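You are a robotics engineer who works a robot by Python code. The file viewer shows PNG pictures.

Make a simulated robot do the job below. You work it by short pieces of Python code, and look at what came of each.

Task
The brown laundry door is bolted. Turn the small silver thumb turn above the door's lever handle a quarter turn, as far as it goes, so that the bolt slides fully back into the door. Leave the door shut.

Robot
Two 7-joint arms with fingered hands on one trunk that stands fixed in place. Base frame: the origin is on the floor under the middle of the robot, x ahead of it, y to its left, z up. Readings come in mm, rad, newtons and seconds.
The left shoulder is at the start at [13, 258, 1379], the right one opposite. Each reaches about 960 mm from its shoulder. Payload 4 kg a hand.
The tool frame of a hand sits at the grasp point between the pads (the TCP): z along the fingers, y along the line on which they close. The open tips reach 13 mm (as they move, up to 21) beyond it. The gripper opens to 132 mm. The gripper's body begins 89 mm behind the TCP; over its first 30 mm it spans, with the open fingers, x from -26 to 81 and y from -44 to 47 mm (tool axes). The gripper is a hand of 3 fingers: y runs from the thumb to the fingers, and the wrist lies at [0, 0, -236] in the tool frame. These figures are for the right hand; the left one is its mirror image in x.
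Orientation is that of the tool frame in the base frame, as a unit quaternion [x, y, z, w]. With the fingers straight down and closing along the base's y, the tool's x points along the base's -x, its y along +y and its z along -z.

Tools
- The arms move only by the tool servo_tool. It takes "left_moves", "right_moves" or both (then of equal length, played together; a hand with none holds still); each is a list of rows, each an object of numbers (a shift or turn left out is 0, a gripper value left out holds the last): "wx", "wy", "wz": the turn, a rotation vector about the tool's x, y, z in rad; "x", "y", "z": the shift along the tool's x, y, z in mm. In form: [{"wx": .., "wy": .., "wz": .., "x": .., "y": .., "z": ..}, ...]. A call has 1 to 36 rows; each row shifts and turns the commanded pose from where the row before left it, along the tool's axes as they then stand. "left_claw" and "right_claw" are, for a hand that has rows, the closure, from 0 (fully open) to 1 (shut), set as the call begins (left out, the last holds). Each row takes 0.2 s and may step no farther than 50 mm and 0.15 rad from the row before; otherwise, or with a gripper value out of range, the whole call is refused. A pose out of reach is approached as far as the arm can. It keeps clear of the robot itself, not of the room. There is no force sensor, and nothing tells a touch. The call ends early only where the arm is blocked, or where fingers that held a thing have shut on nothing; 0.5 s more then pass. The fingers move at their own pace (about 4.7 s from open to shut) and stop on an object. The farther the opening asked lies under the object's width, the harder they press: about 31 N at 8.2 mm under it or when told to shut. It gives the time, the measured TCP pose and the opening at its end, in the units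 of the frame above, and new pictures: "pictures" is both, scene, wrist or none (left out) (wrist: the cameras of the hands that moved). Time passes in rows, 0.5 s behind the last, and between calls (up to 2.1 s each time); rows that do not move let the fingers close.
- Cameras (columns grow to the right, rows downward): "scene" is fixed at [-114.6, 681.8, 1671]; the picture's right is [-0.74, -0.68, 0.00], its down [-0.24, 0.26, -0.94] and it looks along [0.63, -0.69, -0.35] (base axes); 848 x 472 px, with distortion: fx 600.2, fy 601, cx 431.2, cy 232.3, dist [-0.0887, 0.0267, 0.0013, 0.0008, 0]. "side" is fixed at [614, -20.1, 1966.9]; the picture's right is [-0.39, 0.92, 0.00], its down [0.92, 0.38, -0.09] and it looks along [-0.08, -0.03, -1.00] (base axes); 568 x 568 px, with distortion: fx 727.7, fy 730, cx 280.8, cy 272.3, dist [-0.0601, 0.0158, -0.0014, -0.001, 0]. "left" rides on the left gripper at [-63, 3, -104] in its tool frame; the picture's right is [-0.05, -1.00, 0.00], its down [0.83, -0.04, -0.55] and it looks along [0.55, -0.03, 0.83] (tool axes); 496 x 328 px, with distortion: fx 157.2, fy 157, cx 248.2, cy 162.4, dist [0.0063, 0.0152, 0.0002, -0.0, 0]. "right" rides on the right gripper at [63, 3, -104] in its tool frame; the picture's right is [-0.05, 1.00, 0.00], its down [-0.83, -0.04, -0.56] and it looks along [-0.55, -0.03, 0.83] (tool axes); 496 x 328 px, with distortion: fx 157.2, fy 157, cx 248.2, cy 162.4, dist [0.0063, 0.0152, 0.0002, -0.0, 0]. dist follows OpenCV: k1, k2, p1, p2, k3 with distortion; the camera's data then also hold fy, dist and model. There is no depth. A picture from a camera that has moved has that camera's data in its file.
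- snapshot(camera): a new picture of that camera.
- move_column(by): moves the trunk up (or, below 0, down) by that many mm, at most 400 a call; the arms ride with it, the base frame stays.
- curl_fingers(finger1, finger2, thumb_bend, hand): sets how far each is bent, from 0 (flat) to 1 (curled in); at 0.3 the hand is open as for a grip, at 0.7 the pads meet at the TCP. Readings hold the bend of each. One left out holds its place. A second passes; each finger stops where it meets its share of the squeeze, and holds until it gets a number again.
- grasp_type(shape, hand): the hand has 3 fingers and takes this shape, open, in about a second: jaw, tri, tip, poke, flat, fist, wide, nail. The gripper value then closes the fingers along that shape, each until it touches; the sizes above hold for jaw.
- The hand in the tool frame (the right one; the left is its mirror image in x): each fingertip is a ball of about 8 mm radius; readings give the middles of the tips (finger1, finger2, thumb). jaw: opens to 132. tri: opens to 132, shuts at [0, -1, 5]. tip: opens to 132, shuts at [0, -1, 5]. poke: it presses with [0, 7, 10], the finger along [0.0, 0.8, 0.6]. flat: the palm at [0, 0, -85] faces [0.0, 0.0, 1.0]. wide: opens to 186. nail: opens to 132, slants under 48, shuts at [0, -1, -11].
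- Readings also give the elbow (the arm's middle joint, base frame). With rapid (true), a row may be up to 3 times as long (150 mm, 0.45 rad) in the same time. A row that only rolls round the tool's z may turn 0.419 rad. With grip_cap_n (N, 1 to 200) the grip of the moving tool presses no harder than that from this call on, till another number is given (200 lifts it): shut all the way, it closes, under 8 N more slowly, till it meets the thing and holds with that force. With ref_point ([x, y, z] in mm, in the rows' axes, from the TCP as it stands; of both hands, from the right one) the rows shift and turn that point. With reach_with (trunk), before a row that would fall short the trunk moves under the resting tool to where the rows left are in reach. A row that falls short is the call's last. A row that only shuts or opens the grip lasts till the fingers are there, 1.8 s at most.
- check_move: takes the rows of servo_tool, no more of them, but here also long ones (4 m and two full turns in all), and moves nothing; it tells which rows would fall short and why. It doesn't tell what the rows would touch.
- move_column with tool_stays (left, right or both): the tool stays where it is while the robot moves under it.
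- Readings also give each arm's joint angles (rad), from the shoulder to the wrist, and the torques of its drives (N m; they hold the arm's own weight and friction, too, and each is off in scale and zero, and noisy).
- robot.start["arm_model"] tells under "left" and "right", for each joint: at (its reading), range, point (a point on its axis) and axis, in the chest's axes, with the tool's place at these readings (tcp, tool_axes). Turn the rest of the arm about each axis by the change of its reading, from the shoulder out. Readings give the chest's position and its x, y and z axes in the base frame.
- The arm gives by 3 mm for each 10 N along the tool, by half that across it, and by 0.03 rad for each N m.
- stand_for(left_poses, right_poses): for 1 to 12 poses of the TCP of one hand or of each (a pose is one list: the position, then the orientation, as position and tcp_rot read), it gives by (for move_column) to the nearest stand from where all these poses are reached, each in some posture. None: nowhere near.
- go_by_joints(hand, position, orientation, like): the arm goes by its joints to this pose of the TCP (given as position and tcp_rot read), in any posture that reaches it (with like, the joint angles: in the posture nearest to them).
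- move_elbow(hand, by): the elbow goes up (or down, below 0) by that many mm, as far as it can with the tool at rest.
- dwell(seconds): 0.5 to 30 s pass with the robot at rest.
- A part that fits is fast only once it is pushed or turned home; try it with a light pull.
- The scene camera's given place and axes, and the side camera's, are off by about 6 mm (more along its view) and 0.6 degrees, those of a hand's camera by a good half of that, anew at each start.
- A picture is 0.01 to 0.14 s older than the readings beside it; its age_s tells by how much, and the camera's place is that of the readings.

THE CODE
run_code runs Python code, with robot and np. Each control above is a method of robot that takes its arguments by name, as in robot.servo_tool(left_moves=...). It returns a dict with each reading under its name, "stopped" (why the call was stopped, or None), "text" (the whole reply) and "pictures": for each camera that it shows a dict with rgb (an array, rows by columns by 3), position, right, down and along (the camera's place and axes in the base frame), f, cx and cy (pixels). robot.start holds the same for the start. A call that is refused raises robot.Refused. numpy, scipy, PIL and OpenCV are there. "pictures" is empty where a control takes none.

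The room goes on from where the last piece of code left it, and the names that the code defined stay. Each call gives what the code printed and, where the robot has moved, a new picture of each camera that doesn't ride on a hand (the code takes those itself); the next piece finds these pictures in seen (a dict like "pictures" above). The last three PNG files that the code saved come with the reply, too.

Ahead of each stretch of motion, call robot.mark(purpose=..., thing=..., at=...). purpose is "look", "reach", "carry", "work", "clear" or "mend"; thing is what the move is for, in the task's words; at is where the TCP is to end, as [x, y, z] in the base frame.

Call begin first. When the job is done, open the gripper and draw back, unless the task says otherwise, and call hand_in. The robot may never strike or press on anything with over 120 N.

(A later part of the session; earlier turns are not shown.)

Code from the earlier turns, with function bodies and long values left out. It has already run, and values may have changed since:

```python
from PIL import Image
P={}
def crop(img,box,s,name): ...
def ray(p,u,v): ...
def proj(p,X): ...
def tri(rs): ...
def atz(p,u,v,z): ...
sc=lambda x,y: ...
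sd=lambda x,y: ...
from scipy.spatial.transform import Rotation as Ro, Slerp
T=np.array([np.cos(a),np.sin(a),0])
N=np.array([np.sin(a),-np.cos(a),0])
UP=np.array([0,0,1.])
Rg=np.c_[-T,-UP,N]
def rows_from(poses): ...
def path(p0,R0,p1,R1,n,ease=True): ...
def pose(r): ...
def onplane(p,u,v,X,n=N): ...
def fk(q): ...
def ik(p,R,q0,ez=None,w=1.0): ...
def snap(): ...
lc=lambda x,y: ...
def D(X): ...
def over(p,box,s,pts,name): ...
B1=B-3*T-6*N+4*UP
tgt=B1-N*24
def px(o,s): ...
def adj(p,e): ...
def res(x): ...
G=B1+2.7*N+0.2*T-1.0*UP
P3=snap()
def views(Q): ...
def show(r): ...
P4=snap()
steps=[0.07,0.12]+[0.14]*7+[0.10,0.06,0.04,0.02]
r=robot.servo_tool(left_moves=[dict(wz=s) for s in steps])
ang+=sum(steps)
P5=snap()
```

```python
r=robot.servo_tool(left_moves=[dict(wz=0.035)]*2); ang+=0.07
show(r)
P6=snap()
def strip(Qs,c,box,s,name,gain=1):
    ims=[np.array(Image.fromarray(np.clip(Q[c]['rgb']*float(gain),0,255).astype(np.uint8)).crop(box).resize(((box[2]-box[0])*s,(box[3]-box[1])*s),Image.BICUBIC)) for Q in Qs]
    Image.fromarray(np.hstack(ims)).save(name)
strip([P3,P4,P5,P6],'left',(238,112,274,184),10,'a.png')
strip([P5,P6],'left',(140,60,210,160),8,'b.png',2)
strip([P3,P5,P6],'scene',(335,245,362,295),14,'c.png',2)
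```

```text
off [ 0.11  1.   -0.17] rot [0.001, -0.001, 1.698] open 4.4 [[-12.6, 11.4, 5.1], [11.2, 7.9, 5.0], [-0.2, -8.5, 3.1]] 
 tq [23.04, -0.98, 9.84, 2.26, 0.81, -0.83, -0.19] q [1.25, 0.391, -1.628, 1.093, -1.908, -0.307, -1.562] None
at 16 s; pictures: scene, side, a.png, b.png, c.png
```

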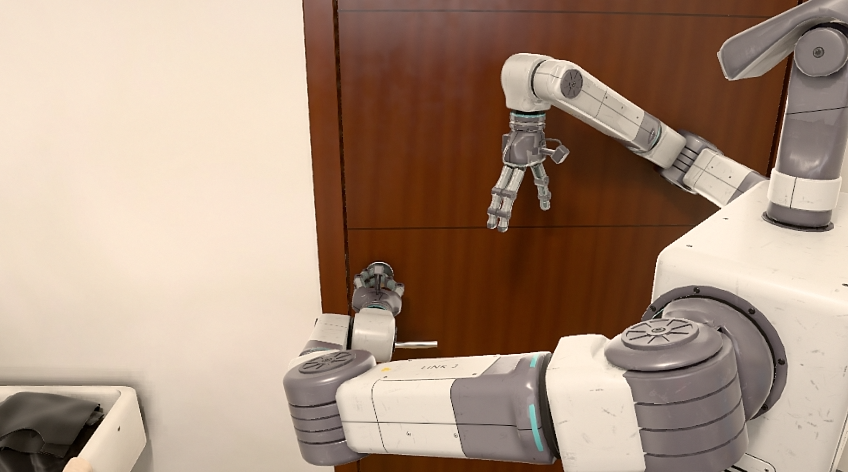

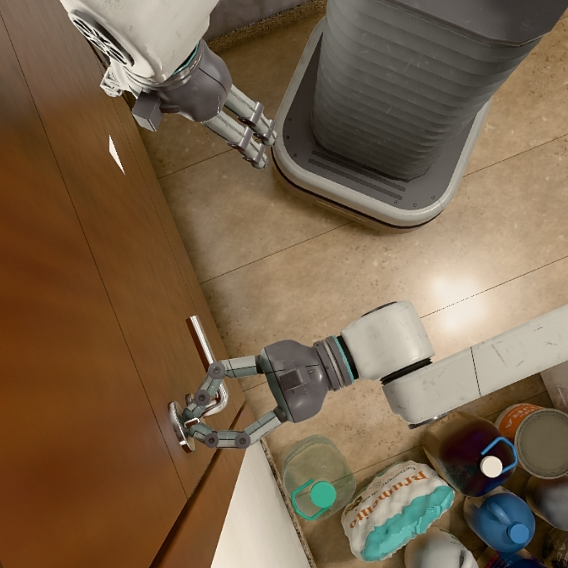

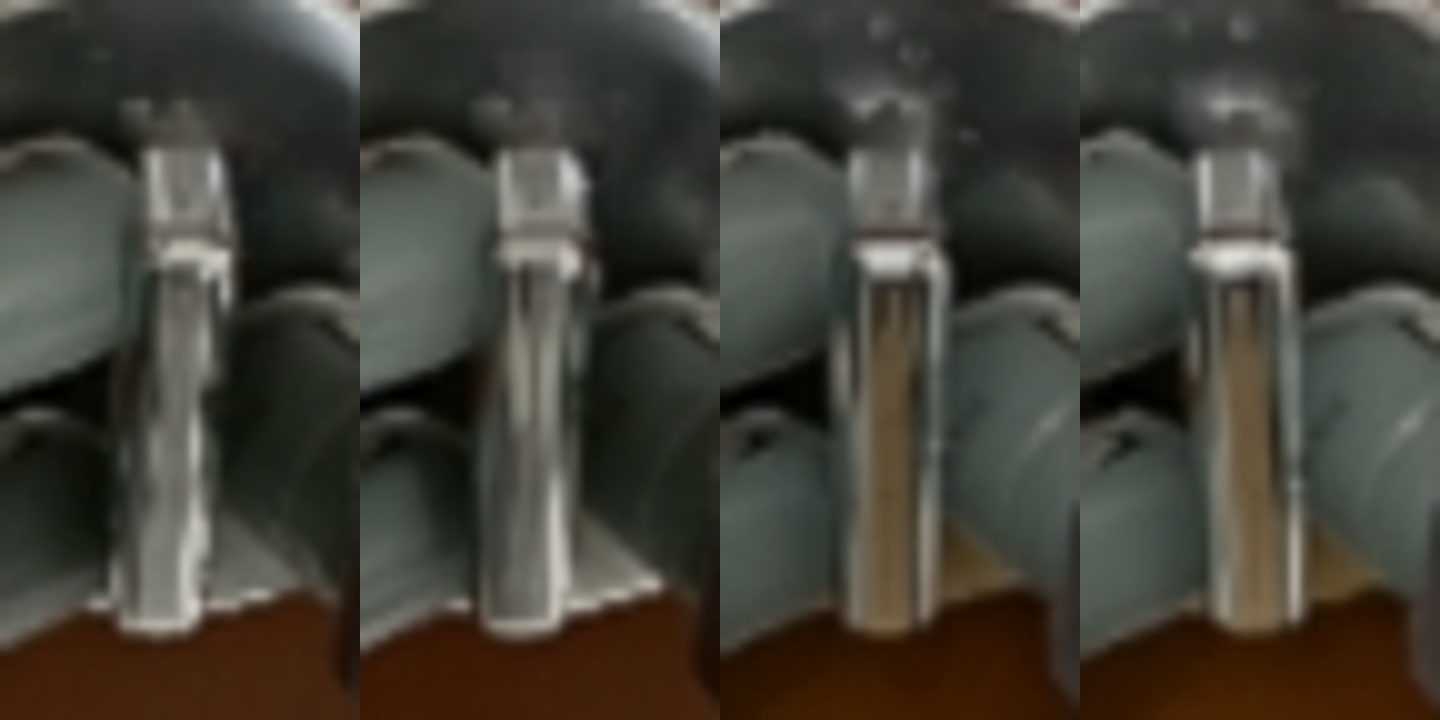

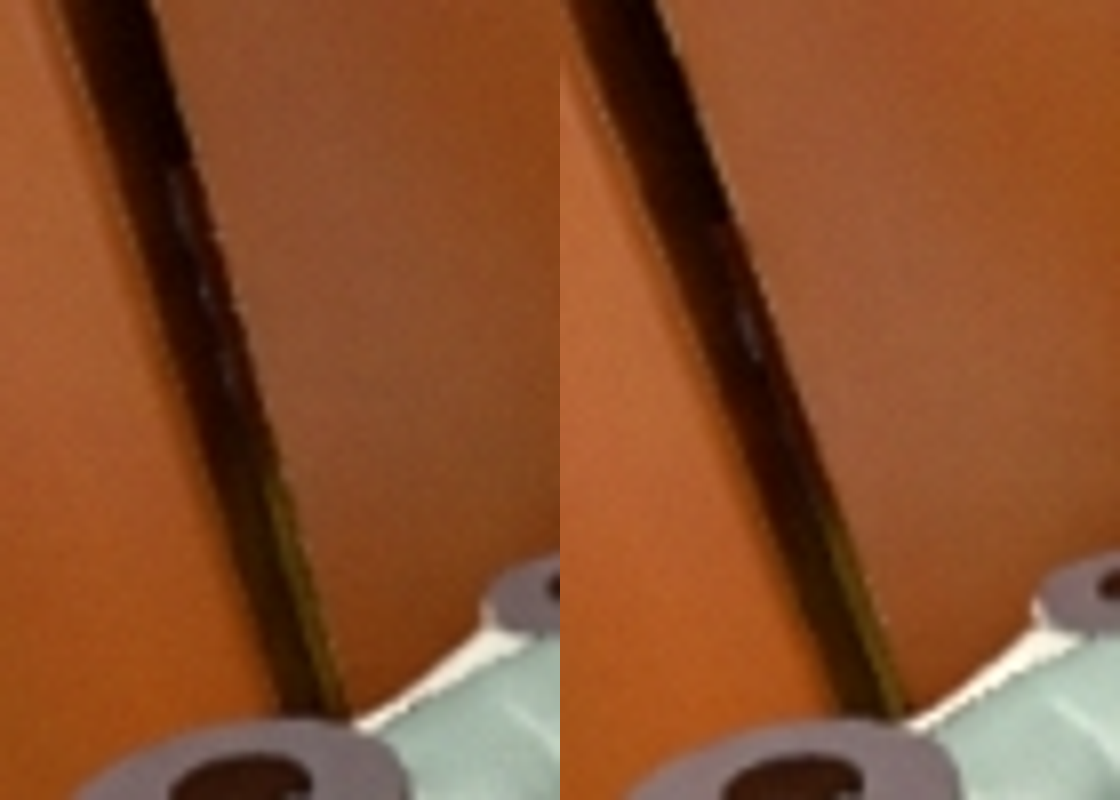

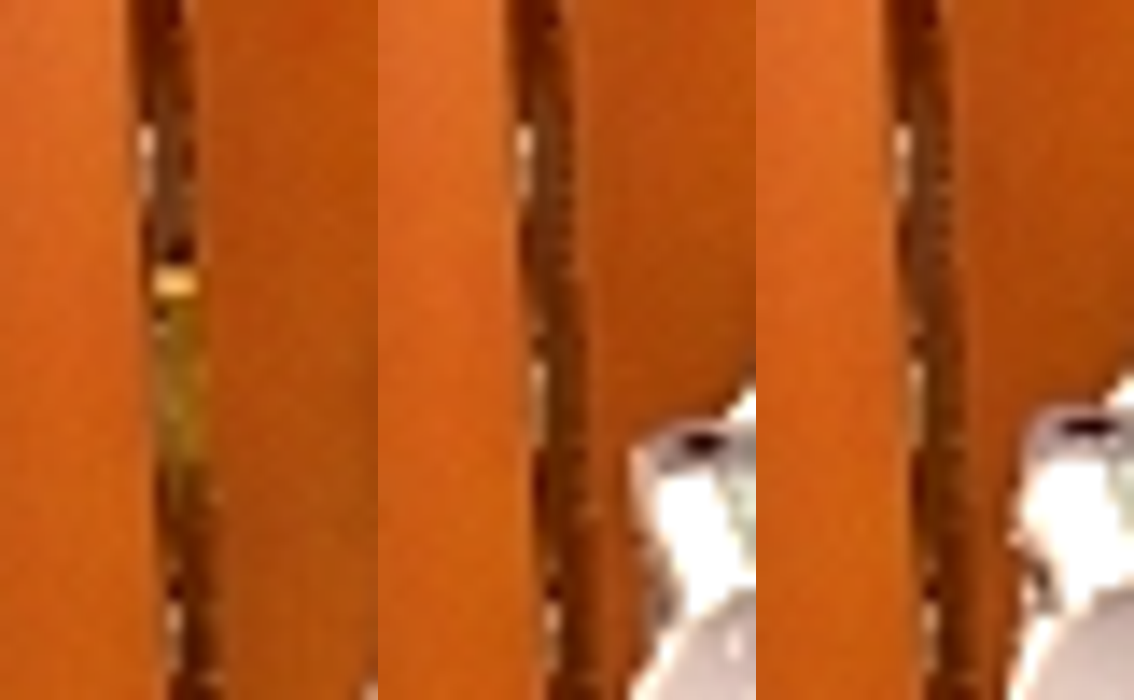

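```python
Rn=Rg@Ro.from_rotvec([0,0,ang]).as_matrix()
end=G-N*140
robot.mark(purpose='clear',thing='thumb turn',at=[float(v) for v in end])
rows=[dict(z=-0.2),dict(z=-0.8),dict(z=-3)]+rows_from(path(G-N*4,Rn,end,Rn,8))
print(robot.check_move(left_moves=rows)['text'])
r=robot.servo_tool(left_moves=rows,left_claw=0.45)
print(r['text'])
P7=snap()
crop(P7['left']['rgb'],(130,20,370,220),4,'a.png')
strip([P,P7],'scene',(330,235,410,315),9,'b.png',1.3)
strip([P,P7],'side',(150,300,260,510),5,'c.png')
```

```text
every row is in reach
left fingertips at the last pose, as now bent (base frame): [[641.0, 32.0, 1159.0], [641.0, 32.0, 1135.0], [627.0, 21.0, 1144.0]]
time_s: 20.7
left_position: [630.3, 29.8, 1145.4]
left_tcp_rot: [0.312, 0.634, -0.227, 0.67]
left_opening: 71.6
left_shape: jaw
left_bend: [0.48, 0.48, 0.48]
left_fingertips: [[-12.0, 44.0, 5.0], [12.7, 44.1, 4.4], [0.4, -45.1, 5.0]]
left_joint angles: [1.122, 0.801, -1.564, 1.578, -1.761, -0.321, -1.84]
left_joint torques: [18.36, 0.74, 10.13, 2.97, 0.73, -0.8, -0.01]
left_elbow: [246.9, 483.1, 1264.5]
right_position: [459.3, -173.9, 1325.7]
right_tcp_rot: [0.001, 1.0, -0.001, -0.001]
right_opening: 132.2
right_shape: jaw
right_bend: [0.3, 0.3, 0.3]
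right_fingertips: [[11.7, 74.8, 4.8], [-12.0, 74.7, 5.2], [0.2, -75.1, 4.0]]
right_joint angles: [1.599, 0.761, -1.082, 2.019, 1.815, -2.012, -0.253]
right_joint torques: [25.35, -0.1, 11.33, -1.36, -0.95, -0.16, 0.04]
right_elbow: [278.5, -475.3, 1399.8]
left joints allow a turn about the tool's z of: [1.92, -4.712]
trunk travel left (down, up): [-403.0, 58.0]
chest position: [-21.5, 0.1, 1378.2]
chest axes: [[0.9999, 0.0, -0.0131], [0.0, 1.0, -0.0001], [0.0131, 0.0001, 0.9999]]
at 21 s; pictures: scene, side, a.png, b.png, c.png
```

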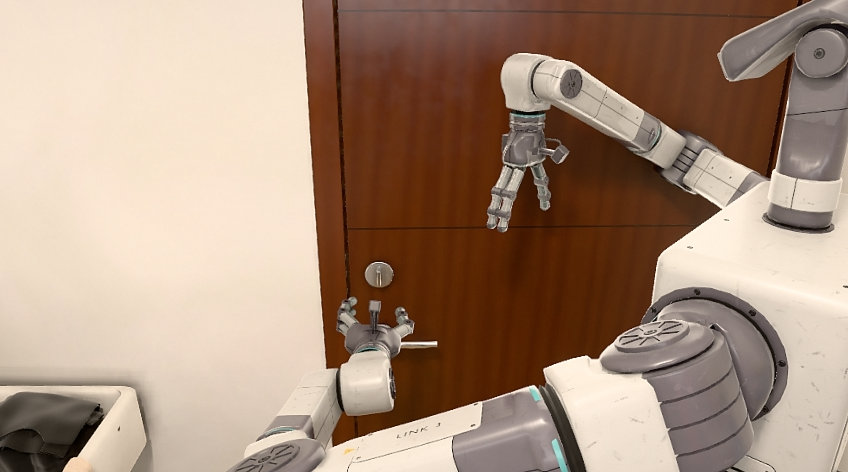

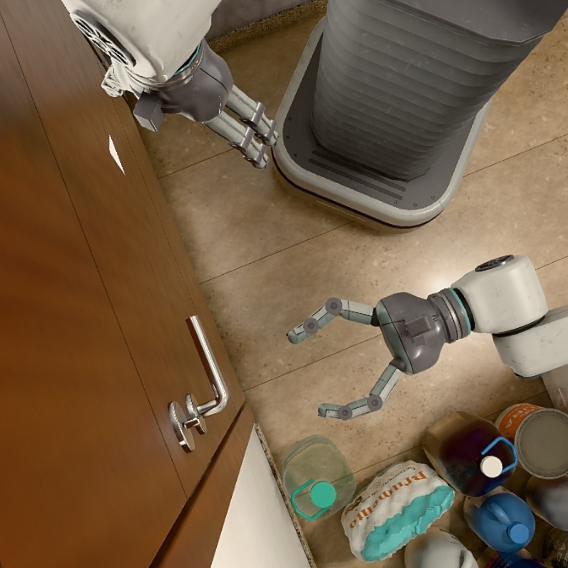

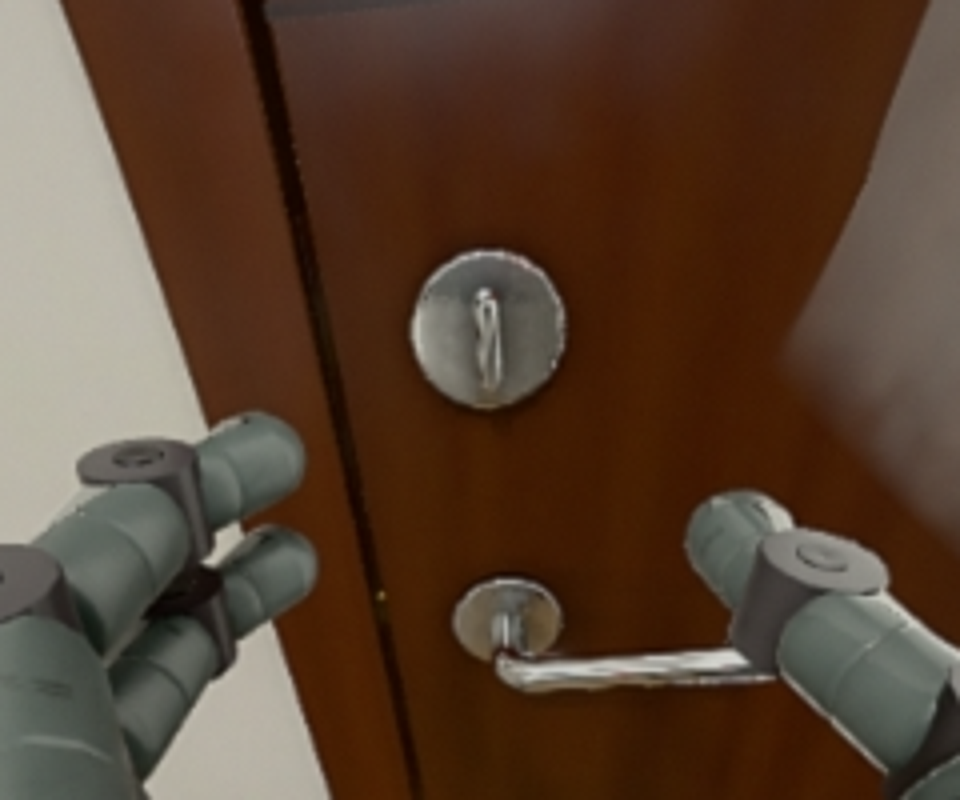

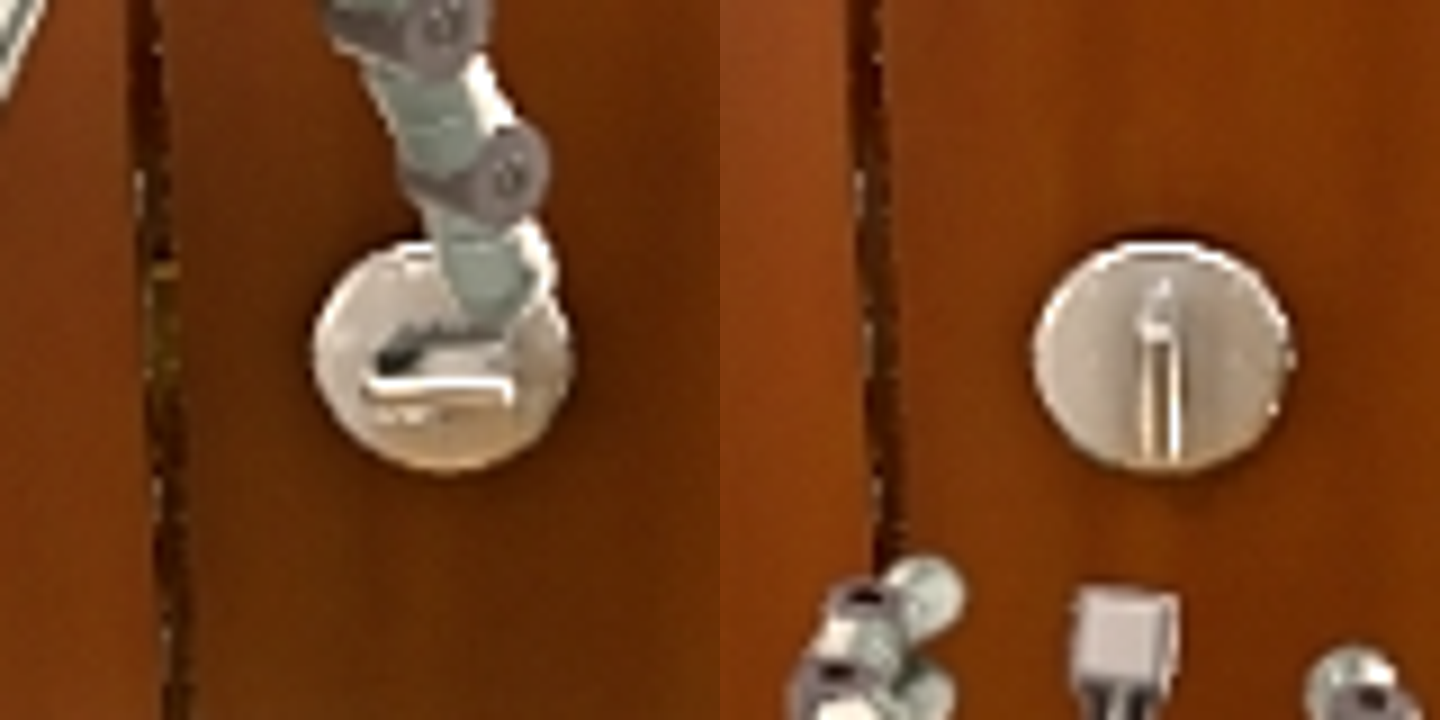

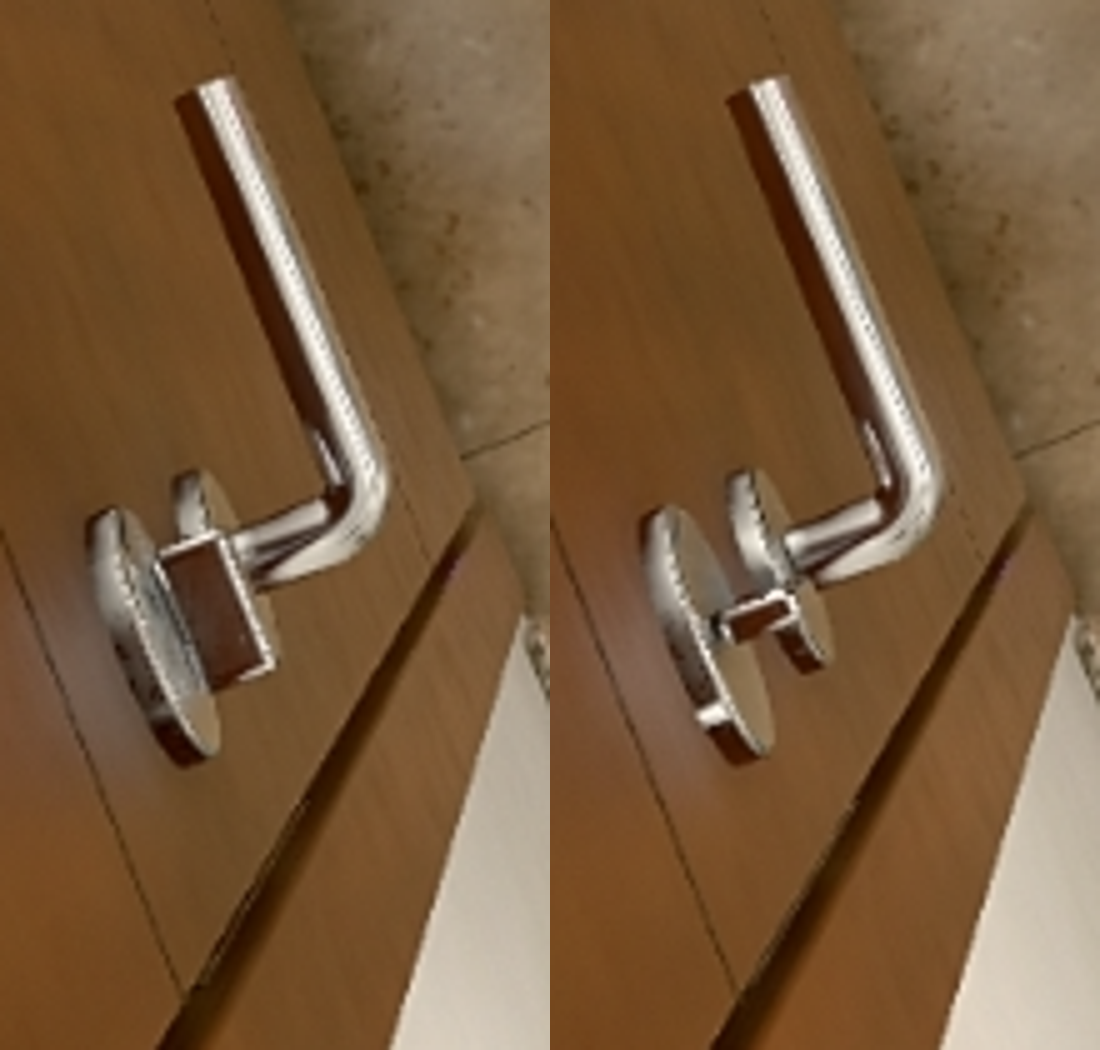

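Request:
hand_in()

```text
Handed in.
```

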